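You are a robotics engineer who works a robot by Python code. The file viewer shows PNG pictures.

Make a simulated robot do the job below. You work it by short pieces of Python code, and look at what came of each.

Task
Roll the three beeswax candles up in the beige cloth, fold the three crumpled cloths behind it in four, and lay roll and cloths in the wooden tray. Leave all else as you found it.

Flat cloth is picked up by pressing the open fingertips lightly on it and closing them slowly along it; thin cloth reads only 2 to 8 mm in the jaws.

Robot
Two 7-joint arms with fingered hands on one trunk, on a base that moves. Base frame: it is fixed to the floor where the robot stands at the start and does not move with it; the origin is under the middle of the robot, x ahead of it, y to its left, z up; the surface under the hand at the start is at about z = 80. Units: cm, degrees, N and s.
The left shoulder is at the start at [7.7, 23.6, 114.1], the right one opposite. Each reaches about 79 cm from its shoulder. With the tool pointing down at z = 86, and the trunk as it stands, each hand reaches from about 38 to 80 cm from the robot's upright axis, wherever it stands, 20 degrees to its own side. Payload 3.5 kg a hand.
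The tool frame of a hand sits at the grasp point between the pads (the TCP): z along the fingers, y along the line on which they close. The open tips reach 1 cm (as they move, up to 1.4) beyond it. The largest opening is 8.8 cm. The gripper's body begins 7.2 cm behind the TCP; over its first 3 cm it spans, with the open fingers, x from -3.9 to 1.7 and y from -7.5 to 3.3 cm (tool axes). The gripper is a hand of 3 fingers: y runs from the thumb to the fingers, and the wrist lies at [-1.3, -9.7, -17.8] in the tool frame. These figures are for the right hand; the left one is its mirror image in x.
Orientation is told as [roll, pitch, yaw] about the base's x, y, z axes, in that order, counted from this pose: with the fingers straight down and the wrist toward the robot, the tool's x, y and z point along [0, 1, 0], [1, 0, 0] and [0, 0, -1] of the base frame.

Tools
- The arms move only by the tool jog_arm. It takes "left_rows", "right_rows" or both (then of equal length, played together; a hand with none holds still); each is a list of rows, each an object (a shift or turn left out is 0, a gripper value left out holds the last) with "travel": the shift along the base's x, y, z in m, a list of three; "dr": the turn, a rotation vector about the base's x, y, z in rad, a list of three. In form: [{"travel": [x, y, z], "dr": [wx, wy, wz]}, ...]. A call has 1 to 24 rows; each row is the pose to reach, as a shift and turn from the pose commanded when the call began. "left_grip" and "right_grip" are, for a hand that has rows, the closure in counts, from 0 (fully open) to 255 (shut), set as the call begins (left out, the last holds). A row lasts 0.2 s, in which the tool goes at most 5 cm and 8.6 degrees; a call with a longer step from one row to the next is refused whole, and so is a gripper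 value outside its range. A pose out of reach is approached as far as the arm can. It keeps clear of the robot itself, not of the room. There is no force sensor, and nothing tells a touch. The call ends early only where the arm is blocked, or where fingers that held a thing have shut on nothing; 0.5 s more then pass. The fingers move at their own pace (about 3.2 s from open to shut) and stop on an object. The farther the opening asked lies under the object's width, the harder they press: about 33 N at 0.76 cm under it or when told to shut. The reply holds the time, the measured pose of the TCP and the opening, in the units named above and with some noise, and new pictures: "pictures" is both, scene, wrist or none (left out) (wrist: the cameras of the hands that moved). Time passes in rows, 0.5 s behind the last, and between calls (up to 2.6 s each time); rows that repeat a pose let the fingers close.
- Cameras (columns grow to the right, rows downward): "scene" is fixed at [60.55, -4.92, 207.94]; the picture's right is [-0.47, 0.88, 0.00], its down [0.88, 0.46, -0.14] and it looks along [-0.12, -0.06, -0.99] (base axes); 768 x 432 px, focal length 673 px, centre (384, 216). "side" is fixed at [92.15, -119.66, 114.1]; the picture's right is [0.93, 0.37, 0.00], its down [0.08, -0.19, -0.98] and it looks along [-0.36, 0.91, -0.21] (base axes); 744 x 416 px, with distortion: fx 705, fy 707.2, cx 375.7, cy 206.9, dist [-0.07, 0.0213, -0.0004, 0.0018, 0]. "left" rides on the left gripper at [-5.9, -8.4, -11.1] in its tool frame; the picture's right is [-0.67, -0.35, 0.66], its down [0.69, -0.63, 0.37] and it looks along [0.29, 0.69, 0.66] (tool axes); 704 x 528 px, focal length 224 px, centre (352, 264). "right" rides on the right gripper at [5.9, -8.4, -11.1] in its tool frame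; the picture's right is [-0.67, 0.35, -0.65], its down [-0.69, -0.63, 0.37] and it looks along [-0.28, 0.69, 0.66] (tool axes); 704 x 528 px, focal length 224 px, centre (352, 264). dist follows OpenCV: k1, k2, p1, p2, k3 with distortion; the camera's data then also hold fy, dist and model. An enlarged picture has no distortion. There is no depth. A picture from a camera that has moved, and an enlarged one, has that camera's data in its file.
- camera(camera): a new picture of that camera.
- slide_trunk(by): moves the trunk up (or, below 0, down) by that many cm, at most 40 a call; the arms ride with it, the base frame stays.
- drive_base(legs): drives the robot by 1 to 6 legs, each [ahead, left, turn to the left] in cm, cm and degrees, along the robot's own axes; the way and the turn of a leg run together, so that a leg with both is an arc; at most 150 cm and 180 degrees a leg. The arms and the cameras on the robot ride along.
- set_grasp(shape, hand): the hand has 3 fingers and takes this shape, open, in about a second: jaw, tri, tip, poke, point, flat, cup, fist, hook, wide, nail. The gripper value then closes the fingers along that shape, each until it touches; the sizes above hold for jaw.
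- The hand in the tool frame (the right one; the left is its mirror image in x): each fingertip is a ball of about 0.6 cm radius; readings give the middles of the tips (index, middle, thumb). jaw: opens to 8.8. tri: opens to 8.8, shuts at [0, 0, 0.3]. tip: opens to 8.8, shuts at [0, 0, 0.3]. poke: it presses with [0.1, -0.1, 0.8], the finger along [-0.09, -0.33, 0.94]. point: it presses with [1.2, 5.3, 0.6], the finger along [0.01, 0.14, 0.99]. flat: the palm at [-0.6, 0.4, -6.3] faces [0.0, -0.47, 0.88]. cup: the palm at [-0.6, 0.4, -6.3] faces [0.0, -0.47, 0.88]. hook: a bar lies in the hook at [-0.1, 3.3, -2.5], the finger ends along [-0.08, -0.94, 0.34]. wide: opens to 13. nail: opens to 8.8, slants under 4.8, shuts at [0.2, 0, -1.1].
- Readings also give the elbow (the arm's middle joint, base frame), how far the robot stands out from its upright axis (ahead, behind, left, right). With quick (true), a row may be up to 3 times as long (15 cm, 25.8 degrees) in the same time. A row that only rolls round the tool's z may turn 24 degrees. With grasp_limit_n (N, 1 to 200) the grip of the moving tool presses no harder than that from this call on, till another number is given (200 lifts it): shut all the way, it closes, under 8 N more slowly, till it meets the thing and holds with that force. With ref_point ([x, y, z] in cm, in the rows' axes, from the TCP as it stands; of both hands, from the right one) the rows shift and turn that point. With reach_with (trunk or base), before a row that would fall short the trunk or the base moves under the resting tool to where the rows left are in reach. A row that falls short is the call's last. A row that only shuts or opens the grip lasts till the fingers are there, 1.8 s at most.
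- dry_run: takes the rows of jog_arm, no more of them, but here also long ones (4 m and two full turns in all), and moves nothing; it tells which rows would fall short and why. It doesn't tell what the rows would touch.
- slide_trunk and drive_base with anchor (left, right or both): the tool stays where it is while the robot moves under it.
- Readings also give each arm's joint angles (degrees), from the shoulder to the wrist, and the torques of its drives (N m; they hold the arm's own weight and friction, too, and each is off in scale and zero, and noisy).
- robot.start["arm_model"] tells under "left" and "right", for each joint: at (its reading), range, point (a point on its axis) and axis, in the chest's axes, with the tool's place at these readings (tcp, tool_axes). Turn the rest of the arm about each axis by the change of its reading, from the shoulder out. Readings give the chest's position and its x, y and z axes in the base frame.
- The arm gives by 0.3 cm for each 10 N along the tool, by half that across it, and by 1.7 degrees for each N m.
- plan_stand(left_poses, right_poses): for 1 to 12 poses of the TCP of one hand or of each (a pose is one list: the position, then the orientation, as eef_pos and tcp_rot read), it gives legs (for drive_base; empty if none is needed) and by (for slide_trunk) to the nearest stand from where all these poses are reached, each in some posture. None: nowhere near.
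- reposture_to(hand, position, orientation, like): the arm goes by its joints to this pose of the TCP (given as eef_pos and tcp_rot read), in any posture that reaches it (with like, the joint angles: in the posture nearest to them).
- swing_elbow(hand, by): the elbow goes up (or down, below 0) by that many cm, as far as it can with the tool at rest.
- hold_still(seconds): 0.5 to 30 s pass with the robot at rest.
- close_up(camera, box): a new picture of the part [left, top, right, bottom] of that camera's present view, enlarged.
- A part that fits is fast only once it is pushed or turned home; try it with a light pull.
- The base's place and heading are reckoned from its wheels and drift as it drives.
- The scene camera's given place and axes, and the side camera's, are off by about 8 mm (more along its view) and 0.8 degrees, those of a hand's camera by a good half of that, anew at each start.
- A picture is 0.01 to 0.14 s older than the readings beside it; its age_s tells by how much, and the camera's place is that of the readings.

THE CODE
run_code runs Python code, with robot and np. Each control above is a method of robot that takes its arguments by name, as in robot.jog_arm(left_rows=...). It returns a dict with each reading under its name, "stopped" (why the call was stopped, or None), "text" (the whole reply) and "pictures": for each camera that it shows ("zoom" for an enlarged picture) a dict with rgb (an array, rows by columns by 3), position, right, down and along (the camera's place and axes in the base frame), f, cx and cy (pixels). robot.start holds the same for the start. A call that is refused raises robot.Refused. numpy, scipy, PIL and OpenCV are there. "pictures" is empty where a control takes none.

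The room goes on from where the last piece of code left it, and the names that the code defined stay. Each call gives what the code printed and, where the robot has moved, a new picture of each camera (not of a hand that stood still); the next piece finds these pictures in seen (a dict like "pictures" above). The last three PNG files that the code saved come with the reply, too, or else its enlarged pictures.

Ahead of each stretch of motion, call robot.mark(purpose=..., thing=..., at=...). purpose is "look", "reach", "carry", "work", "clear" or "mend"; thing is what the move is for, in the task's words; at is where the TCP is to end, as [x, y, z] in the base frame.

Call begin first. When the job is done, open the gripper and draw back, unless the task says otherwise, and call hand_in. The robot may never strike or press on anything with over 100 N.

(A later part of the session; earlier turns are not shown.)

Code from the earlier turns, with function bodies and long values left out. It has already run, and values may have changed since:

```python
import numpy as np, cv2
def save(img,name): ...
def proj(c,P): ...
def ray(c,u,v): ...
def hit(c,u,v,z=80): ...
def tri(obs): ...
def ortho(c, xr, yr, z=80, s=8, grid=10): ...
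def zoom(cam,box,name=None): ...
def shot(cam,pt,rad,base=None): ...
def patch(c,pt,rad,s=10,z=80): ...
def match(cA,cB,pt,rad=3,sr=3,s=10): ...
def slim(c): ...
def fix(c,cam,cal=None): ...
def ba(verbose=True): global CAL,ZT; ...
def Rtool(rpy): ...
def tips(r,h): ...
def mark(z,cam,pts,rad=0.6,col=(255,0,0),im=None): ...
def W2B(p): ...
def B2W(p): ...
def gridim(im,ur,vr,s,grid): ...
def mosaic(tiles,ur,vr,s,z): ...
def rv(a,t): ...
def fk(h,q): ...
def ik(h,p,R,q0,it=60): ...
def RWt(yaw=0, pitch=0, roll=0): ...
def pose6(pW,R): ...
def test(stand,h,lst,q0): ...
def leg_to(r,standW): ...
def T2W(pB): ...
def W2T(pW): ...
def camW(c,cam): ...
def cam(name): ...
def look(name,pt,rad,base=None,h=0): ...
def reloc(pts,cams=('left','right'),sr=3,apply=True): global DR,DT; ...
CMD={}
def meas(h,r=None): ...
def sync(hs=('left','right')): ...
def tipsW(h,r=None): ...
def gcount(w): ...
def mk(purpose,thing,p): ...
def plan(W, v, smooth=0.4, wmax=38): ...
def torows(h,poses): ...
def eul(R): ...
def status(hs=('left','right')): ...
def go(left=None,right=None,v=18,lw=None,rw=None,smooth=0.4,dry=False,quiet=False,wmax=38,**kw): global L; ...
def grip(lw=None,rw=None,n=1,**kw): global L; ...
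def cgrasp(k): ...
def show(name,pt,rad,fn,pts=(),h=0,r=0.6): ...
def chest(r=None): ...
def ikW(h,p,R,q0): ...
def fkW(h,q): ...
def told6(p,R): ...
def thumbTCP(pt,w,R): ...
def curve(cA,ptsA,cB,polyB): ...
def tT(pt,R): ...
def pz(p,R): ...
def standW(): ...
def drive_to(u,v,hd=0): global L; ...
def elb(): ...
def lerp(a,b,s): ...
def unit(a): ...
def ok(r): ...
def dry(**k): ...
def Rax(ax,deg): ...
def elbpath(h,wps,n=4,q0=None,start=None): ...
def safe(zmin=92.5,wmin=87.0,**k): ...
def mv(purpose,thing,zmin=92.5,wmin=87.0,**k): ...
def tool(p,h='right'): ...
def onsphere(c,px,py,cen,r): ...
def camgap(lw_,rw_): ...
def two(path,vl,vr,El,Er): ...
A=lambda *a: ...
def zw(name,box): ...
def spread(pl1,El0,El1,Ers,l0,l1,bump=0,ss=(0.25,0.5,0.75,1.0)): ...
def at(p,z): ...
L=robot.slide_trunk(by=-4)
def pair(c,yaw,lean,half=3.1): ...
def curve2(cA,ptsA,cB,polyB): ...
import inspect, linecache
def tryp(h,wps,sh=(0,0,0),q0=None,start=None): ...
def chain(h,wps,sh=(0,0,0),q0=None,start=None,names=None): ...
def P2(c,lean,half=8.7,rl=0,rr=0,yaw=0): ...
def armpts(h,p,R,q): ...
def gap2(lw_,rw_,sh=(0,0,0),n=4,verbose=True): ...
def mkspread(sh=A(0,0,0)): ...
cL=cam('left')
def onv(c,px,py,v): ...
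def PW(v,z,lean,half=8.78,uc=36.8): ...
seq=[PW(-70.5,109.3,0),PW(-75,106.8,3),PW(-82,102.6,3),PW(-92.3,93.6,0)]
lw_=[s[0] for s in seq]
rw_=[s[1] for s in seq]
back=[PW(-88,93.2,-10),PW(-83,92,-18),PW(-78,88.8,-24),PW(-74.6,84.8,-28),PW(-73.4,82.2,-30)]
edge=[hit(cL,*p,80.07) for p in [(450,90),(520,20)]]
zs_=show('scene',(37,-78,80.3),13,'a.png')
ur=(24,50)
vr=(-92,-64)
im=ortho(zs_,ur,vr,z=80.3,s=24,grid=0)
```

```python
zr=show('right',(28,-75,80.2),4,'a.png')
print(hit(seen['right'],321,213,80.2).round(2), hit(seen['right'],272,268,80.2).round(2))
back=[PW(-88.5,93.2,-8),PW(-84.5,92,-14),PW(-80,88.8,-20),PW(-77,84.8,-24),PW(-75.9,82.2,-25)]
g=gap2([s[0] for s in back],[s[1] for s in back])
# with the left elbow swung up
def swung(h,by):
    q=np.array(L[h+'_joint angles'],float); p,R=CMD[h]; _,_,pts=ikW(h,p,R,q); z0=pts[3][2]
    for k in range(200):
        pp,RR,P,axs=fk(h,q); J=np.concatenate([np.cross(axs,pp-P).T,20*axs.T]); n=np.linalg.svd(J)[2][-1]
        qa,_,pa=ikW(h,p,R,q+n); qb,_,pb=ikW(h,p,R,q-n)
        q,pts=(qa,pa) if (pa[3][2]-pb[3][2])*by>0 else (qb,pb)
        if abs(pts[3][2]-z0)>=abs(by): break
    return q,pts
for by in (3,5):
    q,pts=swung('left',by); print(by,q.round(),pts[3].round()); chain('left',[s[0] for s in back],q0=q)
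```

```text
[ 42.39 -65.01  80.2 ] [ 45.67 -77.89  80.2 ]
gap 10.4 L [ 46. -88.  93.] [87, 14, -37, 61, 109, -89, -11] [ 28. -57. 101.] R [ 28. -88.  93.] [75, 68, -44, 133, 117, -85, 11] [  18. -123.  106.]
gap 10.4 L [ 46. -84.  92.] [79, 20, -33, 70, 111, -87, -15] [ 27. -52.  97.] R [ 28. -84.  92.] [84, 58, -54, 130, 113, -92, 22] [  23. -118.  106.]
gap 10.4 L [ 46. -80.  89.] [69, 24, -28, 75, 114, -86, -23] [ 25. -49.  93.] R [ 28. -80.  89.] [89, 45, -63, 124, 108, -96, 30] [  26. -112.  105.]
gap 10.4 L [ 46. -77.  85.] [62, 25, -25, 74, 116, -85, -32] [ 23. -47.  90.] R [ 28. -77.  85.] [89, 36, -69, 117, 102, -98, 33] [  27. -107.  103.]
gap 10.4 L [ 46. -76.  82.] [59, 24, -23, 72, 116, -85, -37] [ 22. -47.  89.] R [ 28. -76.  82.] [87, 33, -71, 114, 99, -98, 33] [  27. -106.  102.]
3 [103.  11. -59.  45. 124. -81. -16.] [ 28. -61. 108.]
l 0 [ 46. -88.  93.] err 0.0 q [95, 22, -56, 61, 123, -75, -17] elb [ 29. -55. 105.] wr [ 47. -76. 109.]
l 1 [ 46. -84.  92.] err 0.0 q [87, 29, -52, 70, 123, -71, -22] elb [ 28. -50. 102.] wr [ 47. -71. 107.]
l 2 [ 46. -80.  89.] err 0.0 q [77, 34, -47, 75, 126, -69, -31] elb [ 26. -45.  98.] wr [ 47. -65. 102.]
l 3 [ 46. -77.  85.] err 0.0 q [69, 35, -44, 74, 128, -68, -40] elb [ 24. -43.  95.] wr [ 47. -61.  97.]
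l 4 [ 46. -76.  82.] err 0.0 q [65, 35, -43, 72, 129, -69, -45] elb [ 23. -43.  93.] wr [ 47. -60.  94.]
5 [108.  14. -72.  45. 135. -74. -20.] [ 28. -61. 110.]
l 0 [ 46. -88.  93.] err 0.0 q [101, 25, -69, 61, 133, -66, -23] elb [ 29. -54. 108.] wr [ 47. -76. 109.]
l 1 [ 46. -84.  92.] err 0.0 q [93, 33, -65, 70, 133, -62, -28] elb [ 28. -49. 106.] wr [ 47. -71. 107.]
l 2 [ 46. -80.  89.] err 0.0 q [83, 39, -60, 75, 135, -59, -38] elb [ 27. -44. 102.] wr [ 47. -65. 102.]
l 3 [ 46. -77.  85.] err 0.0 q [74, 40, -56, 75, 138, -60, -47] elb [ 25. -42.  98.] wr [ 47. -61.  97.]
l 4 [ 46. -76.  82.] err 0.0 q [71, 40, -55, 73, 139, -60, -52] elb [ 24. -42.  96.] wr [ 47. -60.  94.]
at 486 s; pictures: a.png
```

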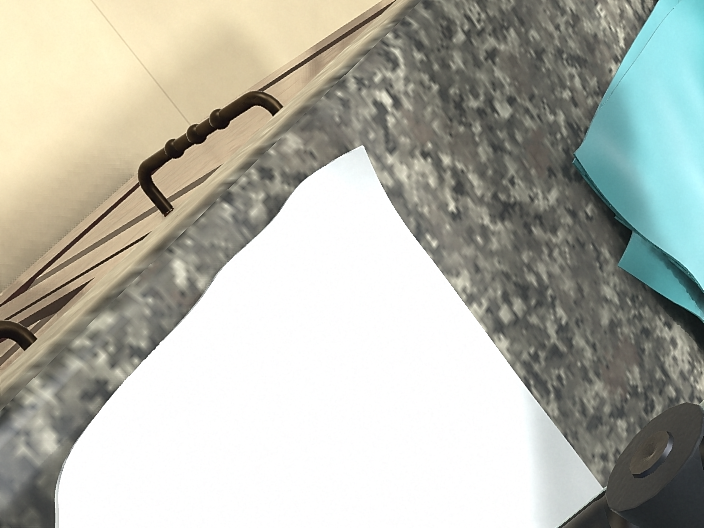

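```python
for p in [(362,146),(400,220),(590,475),(300,183),(215,277),(110,400)]: print(hit(zr,*p,80.25).round(2))
print(hit(zs_,350,362,80.25).round(2))
```

```text
[ 25.85 -72.71  80.25]
[ 27.93 -73.28  80.25]
[ 37.31 -73.28  80.25]
[ 25.34 -75.5   80.25]
[ 25.41 -79.69  80.25]
[ 25.58 -84.08  80.25]
[ 46.86 -73.05  80.25]
at 486 s; pictures: none, as the robot has not moved
```

```python
mk('work','white cloth: first fold',A(27.3,-76,82.2))
L=robot.swing_elbow(hand='left',by=5); sync(); elb()
back=[PW(-88.5,93.2,-8,8.85,36.65),PW(-84.5,92,-15,8.95,36.5),PW(-80,88.8,-21,9.0,36.4),PW(-77.1,84.8,-25,9.05,36.35),PW(-76.0,82.2,-27,9.05,36.35)]
lw_=[s[0] for s in back]; rw_=[s[1] for s in back]
if mv('work','white cloth: first fold',left=lw_,right=rw_,v=[9,9,9,7,4],zmin=93):
    za=show('left',(45,-75,81),4,'a.png'); zb=show('right',(28,-75,81),4,'b.png'); zs_=show('scene',(37,-79,80.3),11,'c.png')
```

```text
elbows [ 28. -61. 110.] [  12. -127.  106.]
left lowest elbow [ 24. -42.  95.] wrist [ 47. -59.  94.] ikerr 0.0 q [69, 39, -52, 73, 138, -61, -53]
right lowest elbow [  27. -105.  102.] wrist [ 25. -77. 102.] ikerr 0.0 q [88, 32, -73, 115, 100, -99, 35]
dry OK
t 492.2 17 rows
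left at [ 45.43 -75.97  82.18] rpy [  0.3 -27.2 -90.2] err [ 0.03  0.03 -0.02] 0.3 w 0.0 q [68, 39, -50, 74, 137, -62, -52]
right at [ 27.37 -75.98  82.17] rpy [-10.   27.   90.3] err [ 0.07  0.02 -0.03] 0.3 w 0.0 q [89, 32, -73, 116, 100, -99, 36]
elbows [ 23. -42.  95.] [  27. -105.  103.]
at 492 s; pictures: scene, right, left, side, a.png, b.png, c.png
```

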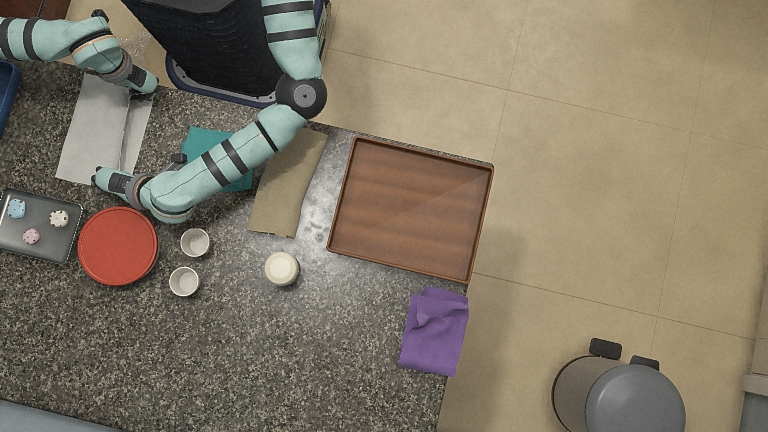

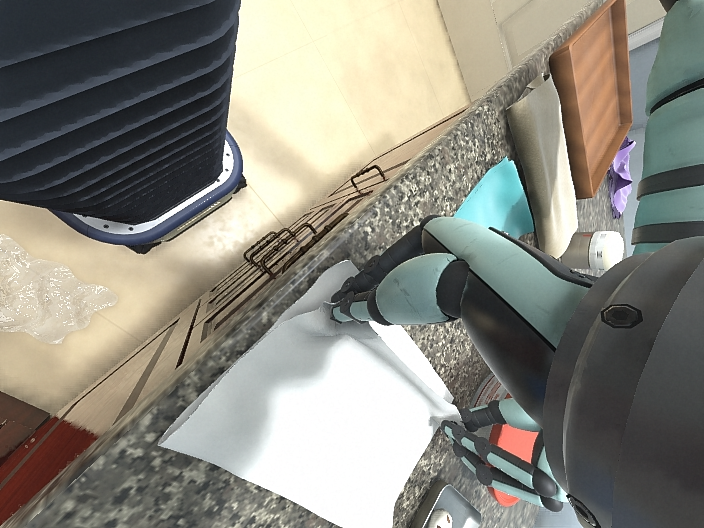

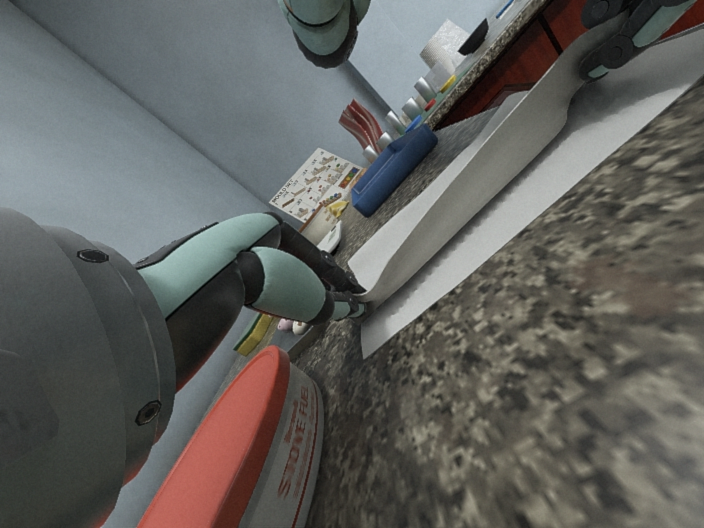

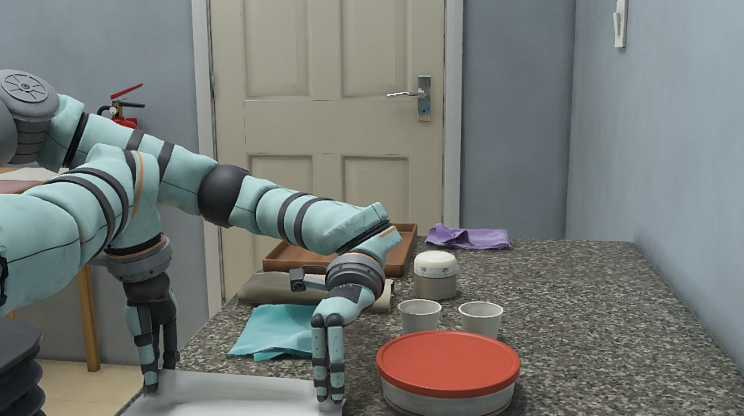

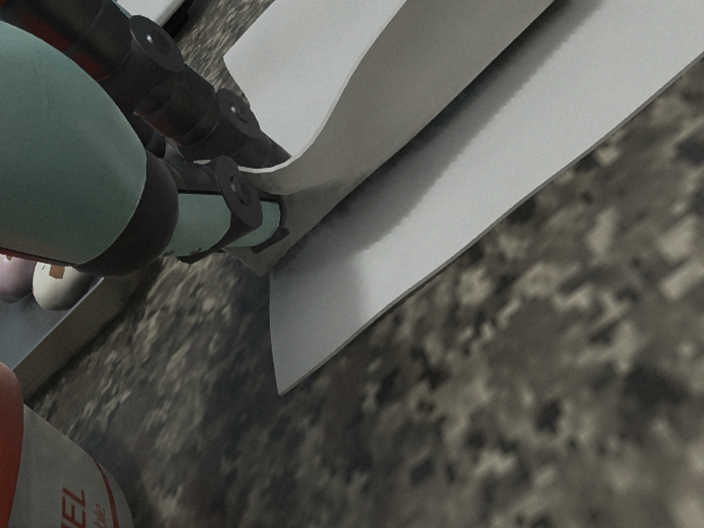

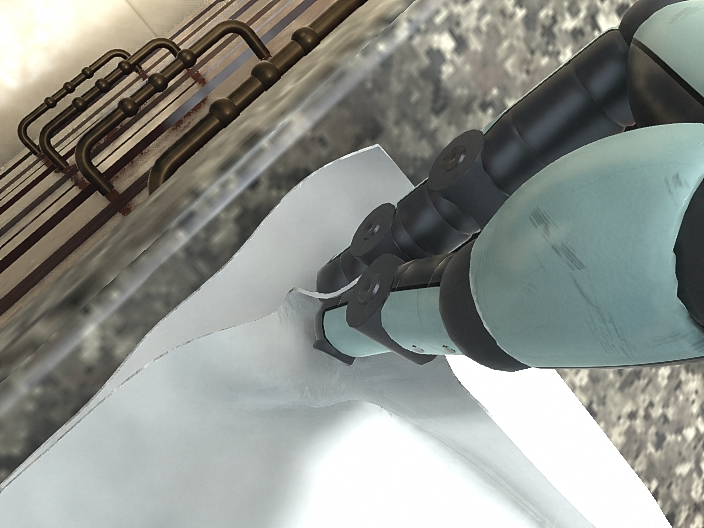

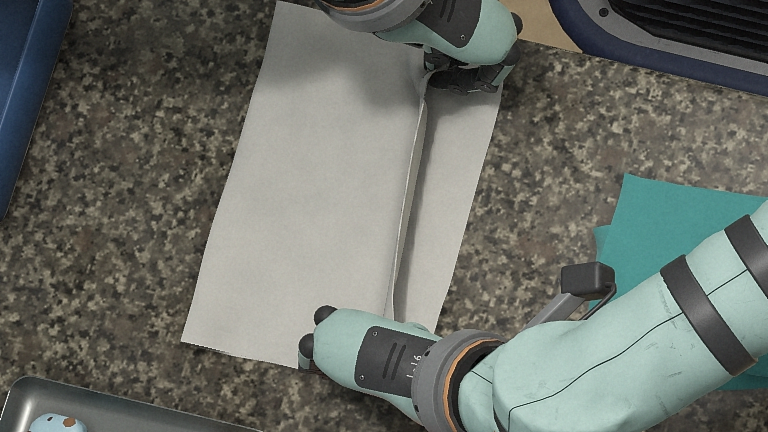

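```python
s0=PW(-76.0,82.2,-27,9.05,36.35); s1=PW(-72.4,82.3,-27,9.05,36.35); s2=PW(-71.5,87.5,-15,9.05,36.35)
mv('clear','white cloth',left=[s0[0],s1[0],s2[0]],right=[s0[1],s1[1],s2[1]],v=[('t',0.7),5,10],lw=1.8,rw=1.8,zmin=93)
zs_=show('scene',(37,-80,80.3),12,'a.png')
ur=(23,50); vr=(-92,-68)
im=ortho(zs_,ur,vr,z=80.4,s=24,grid=0); save(gridim(im,ur,vr,24,2),'b.png')
zb=show('right',(34,-80,80.4),9,'c.png')
```

```text
left lowest elbow [ 24. -42.  95.] wrist [ 47. -59.  94.] ikerr 0.0 q [78, 48, -56, 80, 136, -68, -37]
right lowest elbow [  27. -105.  102.] wrist [ 25. -77. 102.] ikerr 0.0 q [89, 32, -65, 116, 99, -93, 34]
dry OK
t 495.9 12 rows
left at [ 45.46 -71.46  87.55] rpy [  0.1 -15.2 -90. ] err [0.06 0.04 0.05] 0.2 w 1.98 q [78, 49, -56, 81, 136, -68, -36]
right at [ 27.33 -71.48  87.52] rpy [-9.9 15.  90.3] err [0.03 0.02 0.02] 0.3 w 1.95 q [90, 31, -65, 116, 100, -94, 35]
elbows [ 24. -39. 101.] [  28. -105.  103.]
at 496 s; pictures: scene, right, left, side, a.png, b.png, c.png
```

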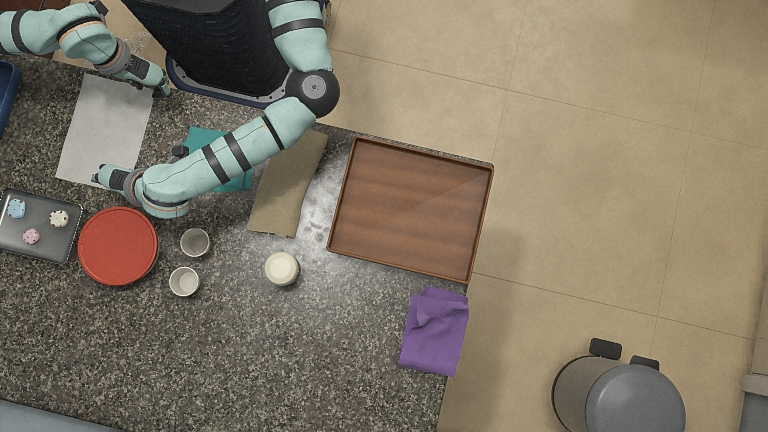

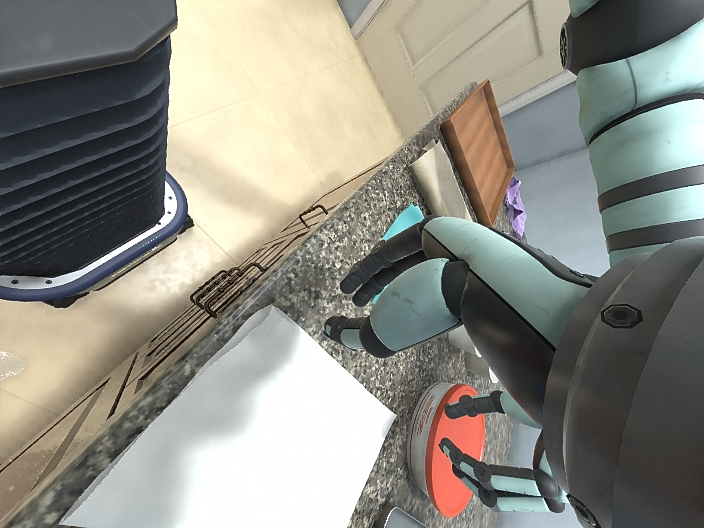

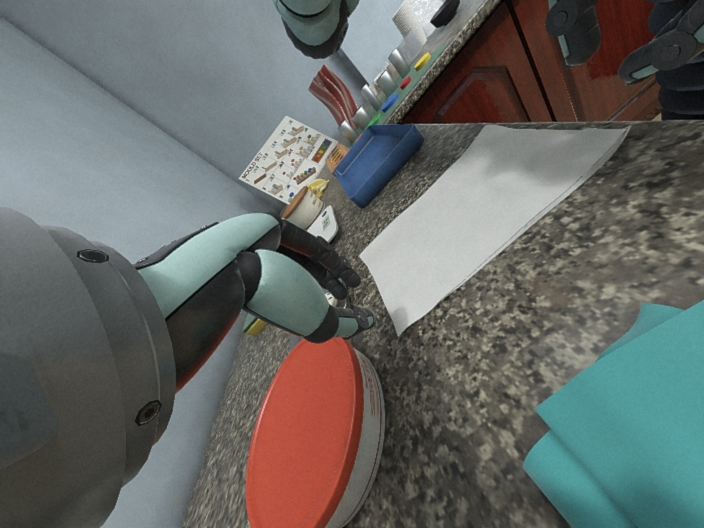

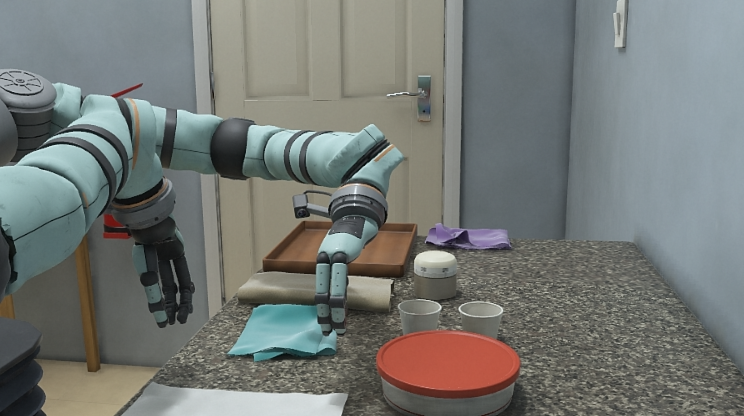

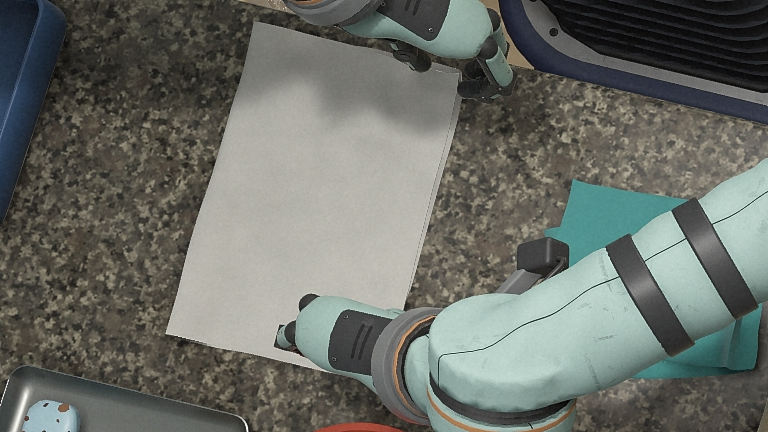

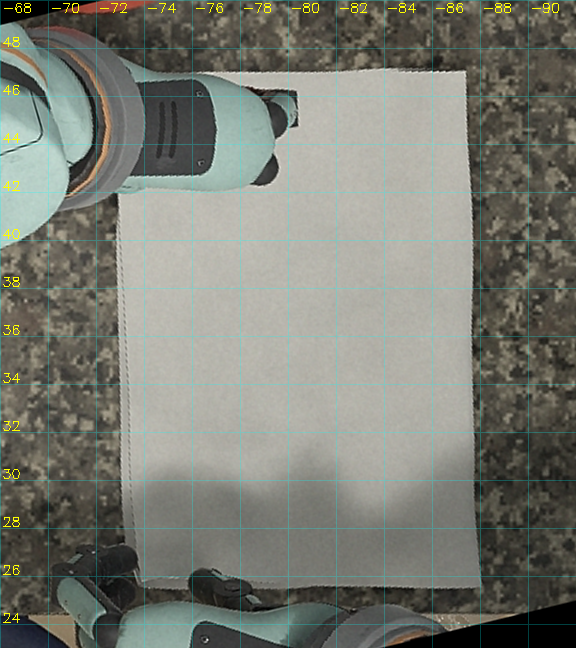

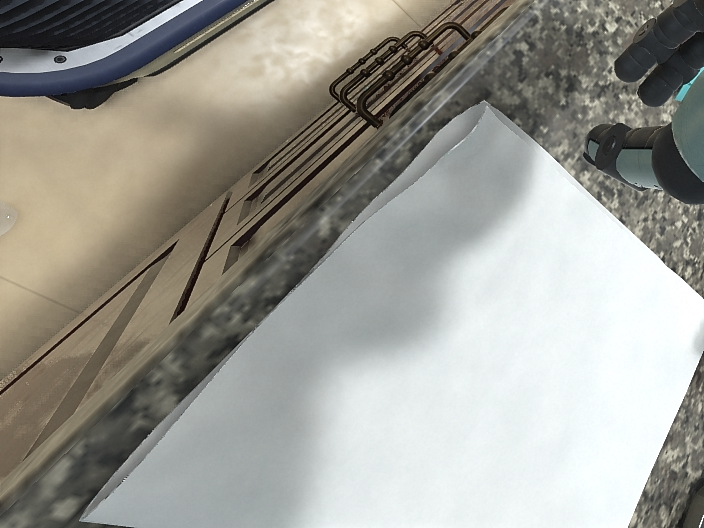

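```python
def SB(c,pitch=0,half=5.3,yw=13,ro=13,turn=0):
    Rz=Rax([0,0,1],turn); Rm=Rz@Rax([0,1,0],pitch)
    return (c+Rz@A(0,half,0),Rm@RWt(-yw,0,-ro)),(c-Rz@A(0,half,0),Rm@RWt(yw,0,ro))
c0=A(36.3,-80.35,81.0)
h0=SB(at(c0,84.5)); h1=SB(c0)
lw_=[(A(41,-71.5,89),RWt(-55,-8,-8)),h0[0],h1[0]]; rw_=[(A(31,-80,89),RWt(55,3,3)),h0[1],h1[1]]
print(camgap(lw_,rw_)); g=gap2(lw_,rw_)
print(h1[0][1][:,2],h1[1][1][:,2])
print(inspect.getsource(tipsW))
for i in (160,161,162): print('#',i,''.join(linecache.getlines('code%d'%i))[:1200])
```

```text
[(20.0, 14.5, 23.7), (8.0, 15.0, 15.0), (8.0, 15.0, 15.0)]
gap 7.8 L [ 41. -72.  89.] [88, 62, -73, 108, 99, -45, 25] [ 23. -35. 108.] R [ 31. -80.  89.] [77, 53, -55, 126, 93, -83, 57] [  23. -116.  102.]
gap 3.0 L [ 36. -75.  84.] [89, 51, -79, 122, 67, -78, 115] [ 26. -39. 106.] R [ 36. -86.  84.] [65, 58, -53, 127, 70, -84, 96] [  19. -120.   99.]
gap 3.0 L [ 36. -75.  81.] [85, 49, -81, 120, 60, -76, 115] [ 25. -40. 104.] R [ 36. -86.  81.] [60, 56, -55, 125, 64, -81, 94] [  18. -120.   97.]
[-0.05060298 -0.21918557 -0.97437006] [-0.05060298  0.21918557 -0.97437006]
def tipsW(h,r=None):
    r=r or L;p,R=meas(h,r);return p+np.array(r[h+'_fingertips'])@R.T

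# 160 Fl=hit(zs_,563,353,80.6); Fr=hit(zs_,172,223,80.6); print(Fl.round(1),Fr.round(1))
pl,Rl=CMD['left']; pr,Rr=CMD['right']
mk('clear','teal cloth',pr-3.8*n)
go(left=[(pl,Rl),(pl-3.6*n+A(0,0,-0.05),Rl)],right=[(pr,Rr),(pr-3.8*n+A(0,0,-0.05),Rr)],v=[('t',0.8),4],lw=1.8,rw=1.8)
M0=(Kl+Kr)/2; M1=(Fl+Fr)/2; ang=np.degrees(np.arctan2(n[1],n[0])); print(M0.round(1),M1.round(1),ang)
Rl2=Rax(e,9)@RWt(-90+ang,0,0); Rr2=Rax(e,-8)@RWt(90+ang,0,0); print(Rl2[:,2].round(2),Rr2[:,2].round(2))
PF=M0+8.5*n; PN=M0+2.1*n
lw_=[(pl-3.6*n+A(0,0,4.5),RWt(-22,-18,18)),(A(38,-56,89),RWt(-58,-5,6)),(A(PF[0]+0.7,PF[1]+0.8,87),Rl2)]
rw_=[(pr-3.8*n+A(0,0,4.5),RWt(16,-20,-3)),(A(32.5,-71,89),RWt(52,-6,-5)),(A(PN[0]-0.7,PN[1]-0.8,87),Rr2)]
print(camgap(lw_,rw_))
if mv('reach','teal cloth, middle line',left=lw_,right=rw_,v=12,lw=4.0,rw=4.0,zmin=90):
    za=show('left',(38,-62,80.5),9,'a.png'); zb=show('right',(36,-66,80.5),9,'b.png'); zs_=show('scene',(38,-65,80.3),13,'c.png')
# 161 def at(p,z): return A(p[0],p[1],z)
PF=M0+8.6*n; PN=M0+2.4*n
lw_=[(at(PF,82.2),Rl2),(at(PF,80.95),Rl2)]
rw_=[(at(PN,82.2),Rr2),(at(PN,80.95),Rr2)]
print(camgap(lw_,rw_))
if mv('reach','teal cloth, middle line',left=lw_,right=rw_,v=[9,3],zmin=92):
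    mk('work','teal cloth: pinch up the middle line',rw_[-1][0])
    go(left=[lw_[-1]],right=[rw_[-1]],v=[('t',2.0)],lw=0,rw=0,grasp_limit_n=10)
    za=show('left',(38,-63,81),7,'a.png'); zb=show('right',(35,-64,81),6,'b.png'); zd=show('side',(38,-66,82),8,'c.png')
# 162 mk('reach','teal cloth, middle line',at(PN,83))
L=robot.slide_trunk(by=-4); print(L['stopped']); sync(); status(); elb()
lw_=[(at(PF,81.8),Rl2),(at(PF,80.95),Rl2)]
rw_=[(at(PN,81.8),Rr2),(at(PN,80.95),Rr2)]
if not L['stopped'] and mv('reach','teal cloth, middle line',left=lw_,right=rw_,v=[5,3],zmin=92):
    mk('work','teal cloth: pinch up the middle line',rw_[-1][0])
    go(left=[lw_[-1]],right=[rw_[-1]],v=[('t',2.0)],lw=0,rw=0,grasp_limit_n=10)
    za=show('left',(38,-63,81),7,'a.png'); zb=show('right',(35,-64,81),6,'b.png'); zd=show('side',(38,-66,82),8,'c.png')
at 496 s; pictures: none, as the robot has not moved
```

```python
def SB(c,pitch=0,half=5.3,yw=14,ro=13.5,turn=0):
    Rz=Rax([0,0,1],turn); Rm=Rz@Rax([0,1,0],pitch)
    return (c+Rz@A(0,half,0),Rm@RWt(-yw,0,-ro)),(c-Rz@A(0,half,0),Rm@RWt(yw,0,ro))
c0=A(36.3,-80.35,80.98)
h0=SB(at(c0,85)); h05=SB(at(c0,82.2)); h1=SB(c0)
lw_=[(A(41,-71.5,89),RWt(-55,-8,-8)),h0[0],h05[0],h1[0]]; rw_=[(A(31,-80,89),RWt(55,3,3)),h0[1],h05[1],h1[1]]
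print(camgap(lw_,rw_))
if mv('reach','white cloth, middle line',left=lw_,right=rw_,v=[12,12,8,3],lw=4.0,rw=4.0):
    print(tipsW('left').round(2),tipsW('right').round(2))
    mk('work','white cloth: pinch up the middle line',rw_[-1][0])
    go(left=[lw_[-1]],right=[rw_[-1]],v=[('t',2.0)],lw=0,rw=0,grasp_limit_n=10)
    za=show('left',(36,-79,81),7,'a.png'); zb=show('right',(36,-82,81),7,'b.png'); zs_=show('scene',(36,-80,80.3),11,'c.png')
```

```text
[(20.0, 14.5, 23.7), (8.6, 15.4, 15.4), (8.6, 15.4, 15.4), (8.6, 15.4, 15.4)]
left lowest elbow [ 24. -37. 102.] wrist [ 28. -67.  98.] ikerr 0.0 q [85, 50, -81, 120, 60, -74, 113]
right lowest elbow [  18. -120.   97.] wrist [ 28. -93.  98.] ikerr 0.0 q [60, 56, -54, 124, 64, -79, 92]
dry OK
t 499.6 17 rows
left at [ 36.29 -75.1   81.2 ] rpy [-13.4  -0.4 -14.1] err [-0.01 -0.05  0.22] 0.4 w 4.03 q [84, 50, -80, 121, 60, -75, 113]
right at [ 36.41 -85.71  81.19] rpy [13.4 -0.1 14.4] err [ 0.11 -0.06  0.21] 0.4 w 4.03 q [60, 56, -54, 124, 64, -80, 92]
elbows [ 25. -39. 103.] [  18. -120.   97.]
[[ 38.63 -76.31  81.05]
 [ 39.02 -74.93  80.75]
 [ 33.69 -74.55  80.94]] [[ 38.69 -84.51  81.09]
 [ 39.15 -85.78  80.62]
 [ 33.8  -86.33  81.05]]
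t 507.0 12 rows
left at [ 36.24 -75.17  81.22] rpy [-13.5  -0.1 -14.1] err [-0.06 -0.12  0.24] 0.2 w 0.0 q [84, 50, -80, 121, 60, -75, 113]
right at [ 36.38 -85.6   81.17] rpy [13.6  0.1 14.4] err [0.08 0.05 0.19] 0.4 w 0.0 q [60, 56, -54, 124, 65, -80, 92]
at 508 s; pictures: scene, right, left, side, a.png, b.png, c.png
```

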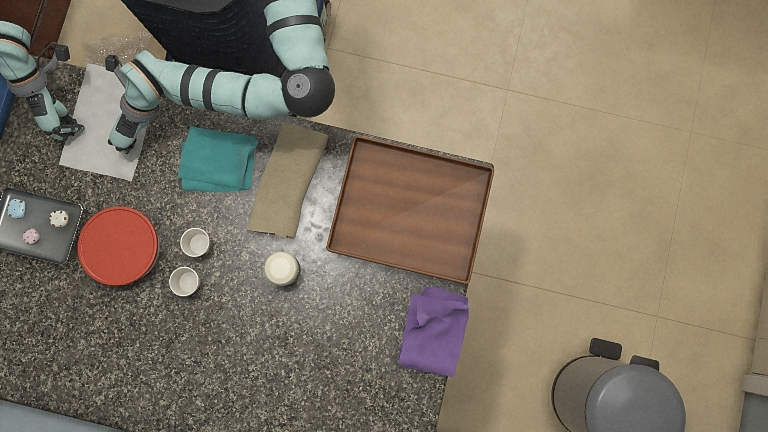

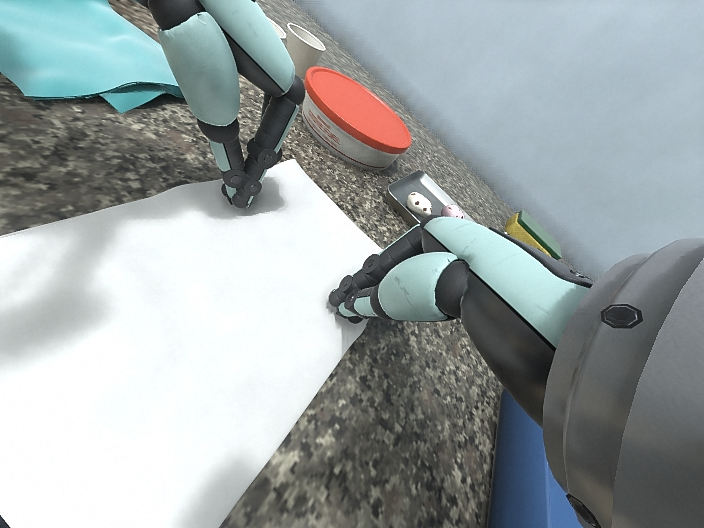

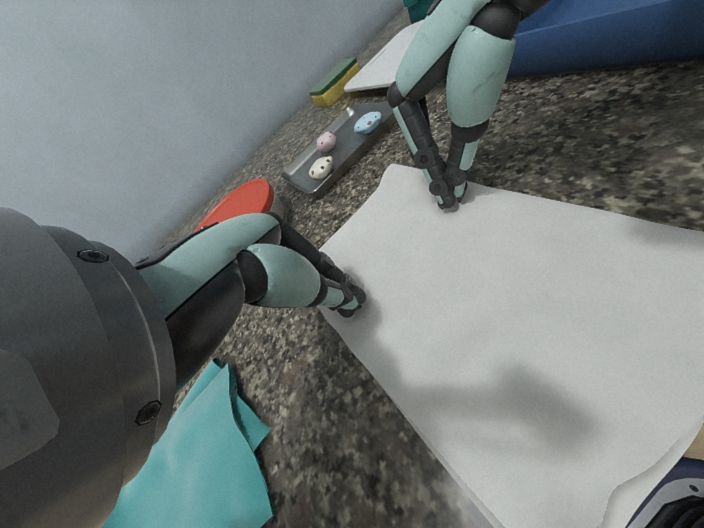

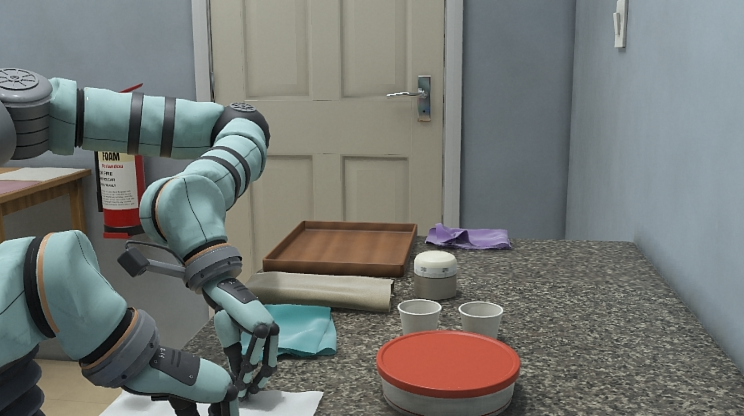

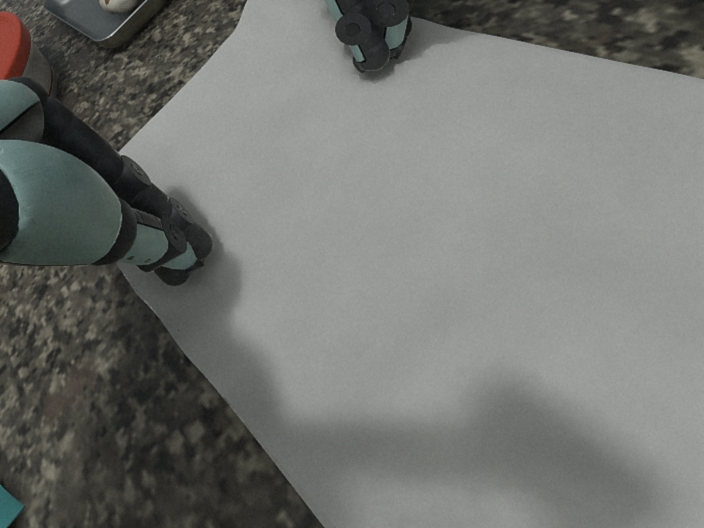

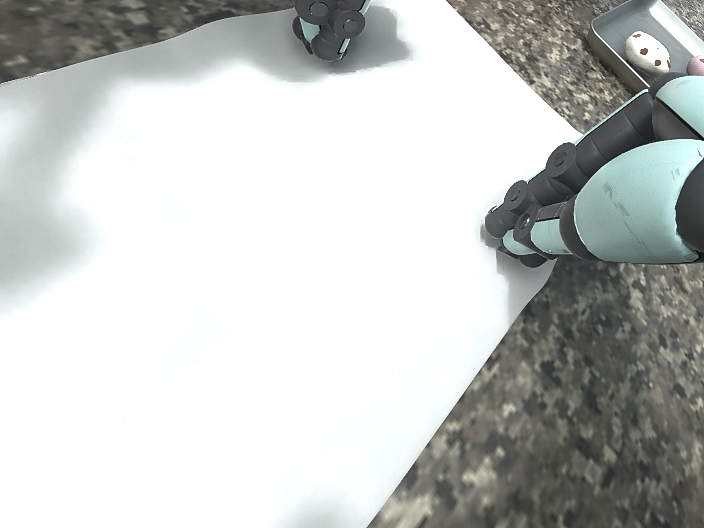

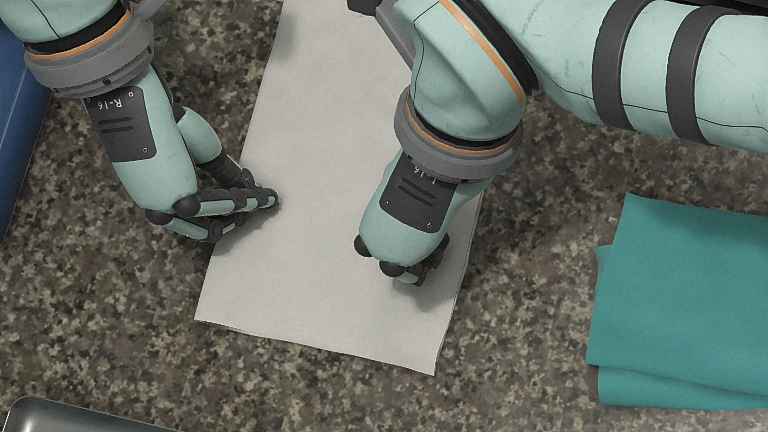

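```python
zs_=show('scene',(35,-80,80.3),13,'a.png')
ur=(21,48); vr=(-92,-68)
im=ortho(zs_,ur,vr,z=80.4,s=24,grid=0); save(gridim(im,ur,vr,24,2),'b.png')
print(tipsW('left').round(2),tipsW('right').round(2), L['left_fingertips'],L['right_fingertips'])
zl=show('left',(26,-82,80.3),6,'c.png')
```

```text
[[ 36.11 -75.48  81.01]
 [ 36.4  -74.27  80.67]
 [ 36.35 -74.98  80.93]] [[ 36.35 -84.8   81.02]
 [ 36.73 -86.45  80.75]
 [ 36.45 -85.68  80.92]] [[-0.27, -0.05, 0.28], [1.02, -0.06, 0.32], [0.27, 0.06, 0.23]] [[0.73, 0.17, 0.33], [-0.98, 0.13, 0.19], [-0.15, 0.05, 0.22]]
at 511 s; pictures: a.png, b.png, c.png
```

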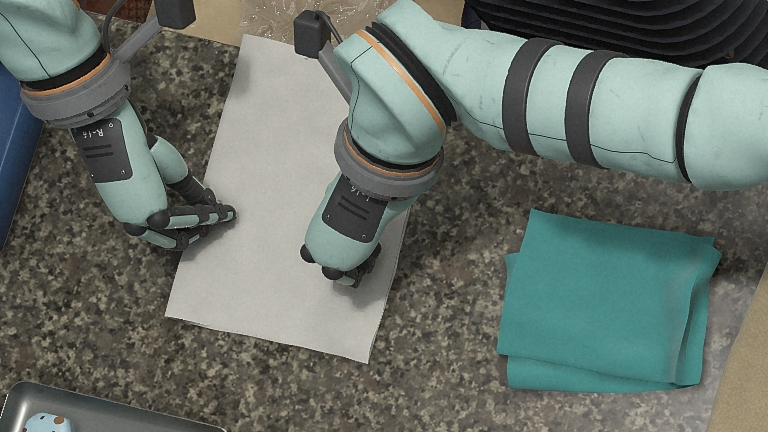

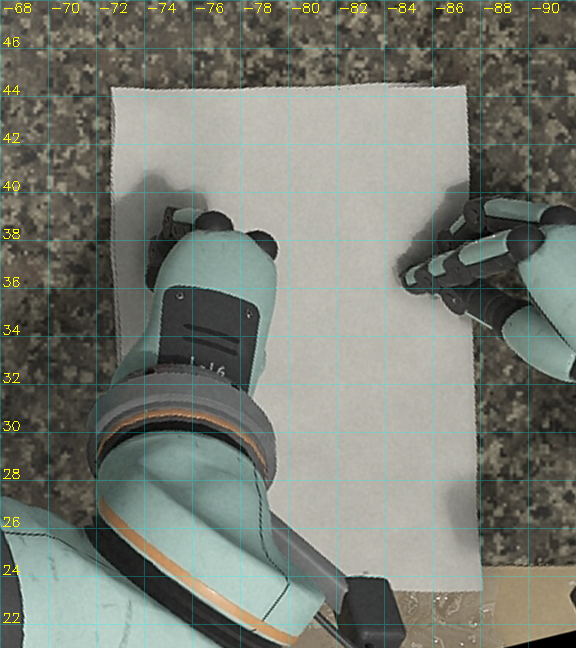

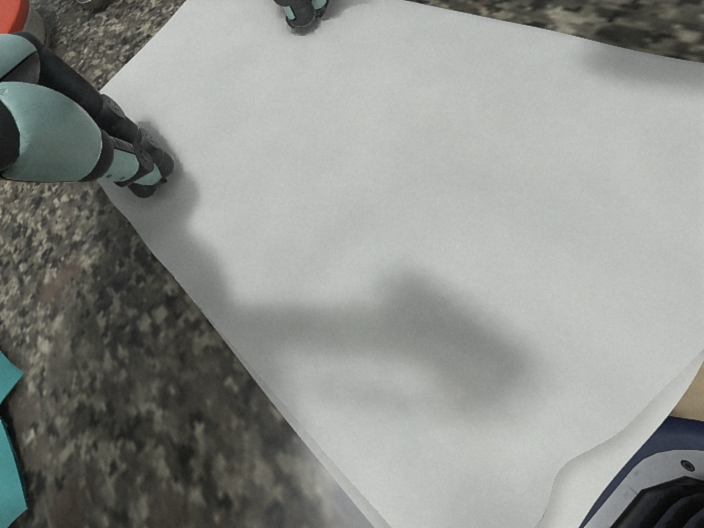

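```python
c0=A(33.8,-80.15,80.88)
up=SB(A(36.3,-80.35,82.6)); mk('mend','white cloth, middle line',SB(c0,-3.5)[1][0])
go(left=[up[0]],right=[up[1]],v=6)
h05=SB(at(c0,82.4),-3.5,half=5.2); h1=SB(c0,-3.5,half=5.2)
if mv('mend','white cloth, middle line',left=[h05[0],h1[0]],right=[h05[1],h1[1]],v=[('t',1.4),3],lw=4.0,rw=4.0):
    print(tipsW('left').round(2),tipsW('right').round(2))
```

```text
t 512.6 4 rows
left at [ 36.25 -75.05  82.51] rpy [-13.5  -0.1 -14.1] err [-0.05 -0.   -0.09] 0.2 w 0.0 q [87, 51, -80, 122, 63, -75, 114]
right at [ 36.37 -85.63  82.58] rpy [13.5  0.2 14.4] err [ 0.07  0.02 -0.02] 0.4 w 0.0 q [62, 57, -53, 126, 68, -82, 93]
left lowest elbow [ 25. -39. 103.] wrist [ 25. -67.  97.] ikerr 0.0 q [83, 50, -82, 127, 54, -80, 121]
right lowest elbow [  17. -121.   95.] wrist [ 25. -93.  97.] ikerr 0.0 q [57, 56, -55, 131, 57, -83, 98]
dry OK
t 515.7 12 rows
left at [ 33.74 -74.92  81.2 ] rpy [-12.7  -3.4 -14.2] err [-0.06  0.03  0.32] 0.2 w 4.05 q [83, 50, -81, 127, 55, -81, 120]
right at [ 33.79 -85.33  81.17] rpy [12.7 -3.1 14.4] err [-0.01  0.02  0.29] 0.5 w 3.98 q [57, 56, -55, 131, 58, -83, 98]
elbows [ 25. -39. 103.] [  17. -121.   96.]
[[ 36.11 -76.03  81.19]
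 [ 36.49 -74.82  80.75]
 [ 31.28 -74.35  80.85]] [[ 36.16 -84.16  81.16]
 [ 36.53 -85.43  80.74]
 [ 31.18 -85.94  80.89]]
at 516 s; pictures: scene, right, left, side
```

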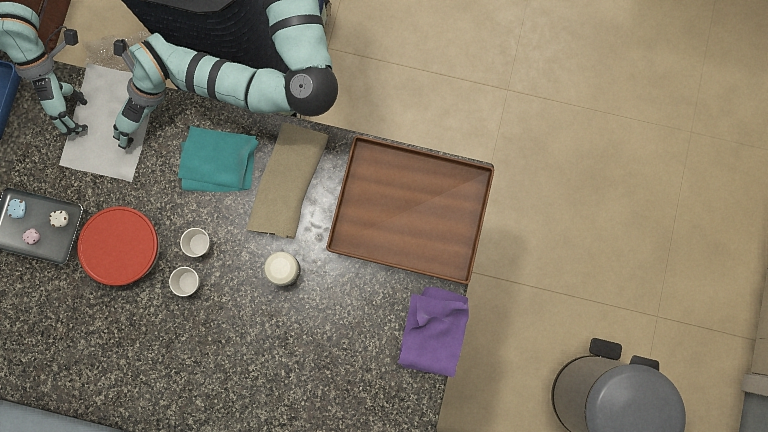

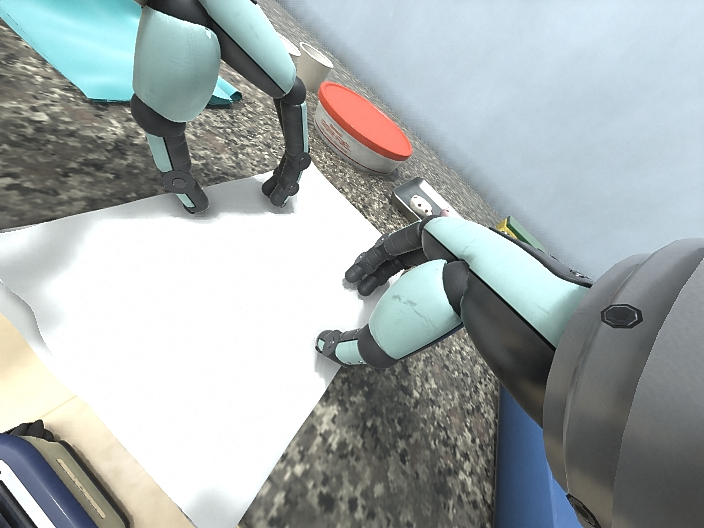

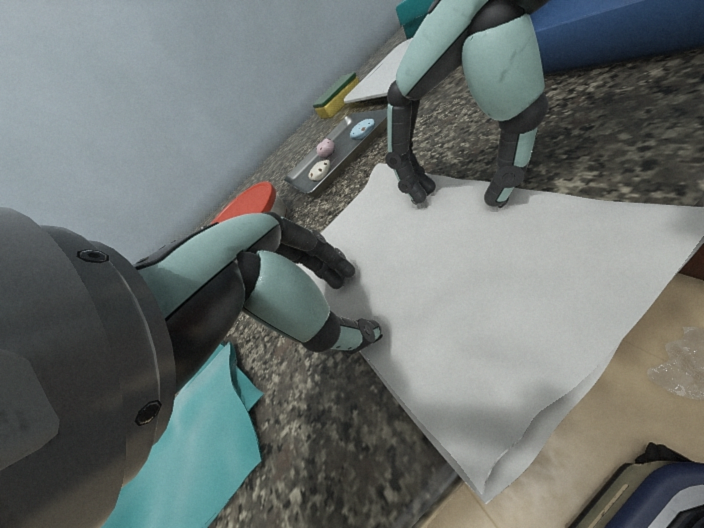

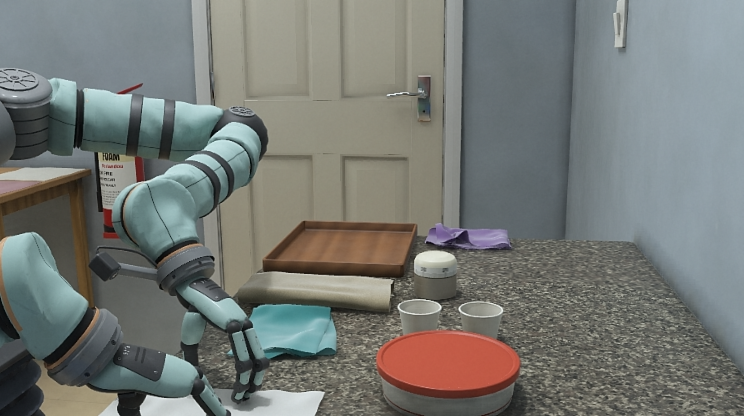

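```python
h1=SB(at(c0,80.85),-6,half=5.2,yw=16,ro=11); print(camgap([h1[0]],[h1[1]]))
mk('work','white cloth: pinch up the middle line',h1[1][0])
go(left=[h1[0]],right=[h1[1]],v=[('t',0.3)],quiet=True)
tl,tr=tipsW('left'),tipsW('right'); print(tl.round(2),tr.round(2))
if tl[2,2]-tl[1,2]<0.08 and tr[2,2]-tr[1,2]<0.08:
    go(left=[h1[0]],right=[h1[1]],v=[('t',2.0)],lw=0,rw=0,grasp_limit_n=10)
za=show('left',(34,-79,81),7,'a.png'); zb=show('right',(34,-82,81),7,'b.png'); zs_=show('scene',(34,-80,80.3),11,'c.png')
```

```text
[(8.0, 14.8, 14.8)]
[[ 36.03 -76.13  81.32]
 [ 36.46 -74.91  80.96]
 [ 31.16 -74.4   80.77]] [[ 36.13 -84.09  81.34]
 [ 36.55 -85.37  80.99]
 [ 31.16 -85.9   80.73]]
t 522.0 12 rows
left at [ 33.74 -75.05  81.18] rpy [ -9.3  -6.2 -16.1] err [-0.06 -0.1   0.33] 0.4 w 0.0 q [83, 49, -82, 128, 53, -84, 120]
right at [ 33.76 -85.23  81.21] rpy [ 9.6 -5.6 16. ] err [-0.04  0.12  0.36] 0.3 w 0.0 q [57, 56, -56, 132, 55, -86, 97]
at 522 s; pictures: scene, right, left, side, a.png, b.png, c.png
```

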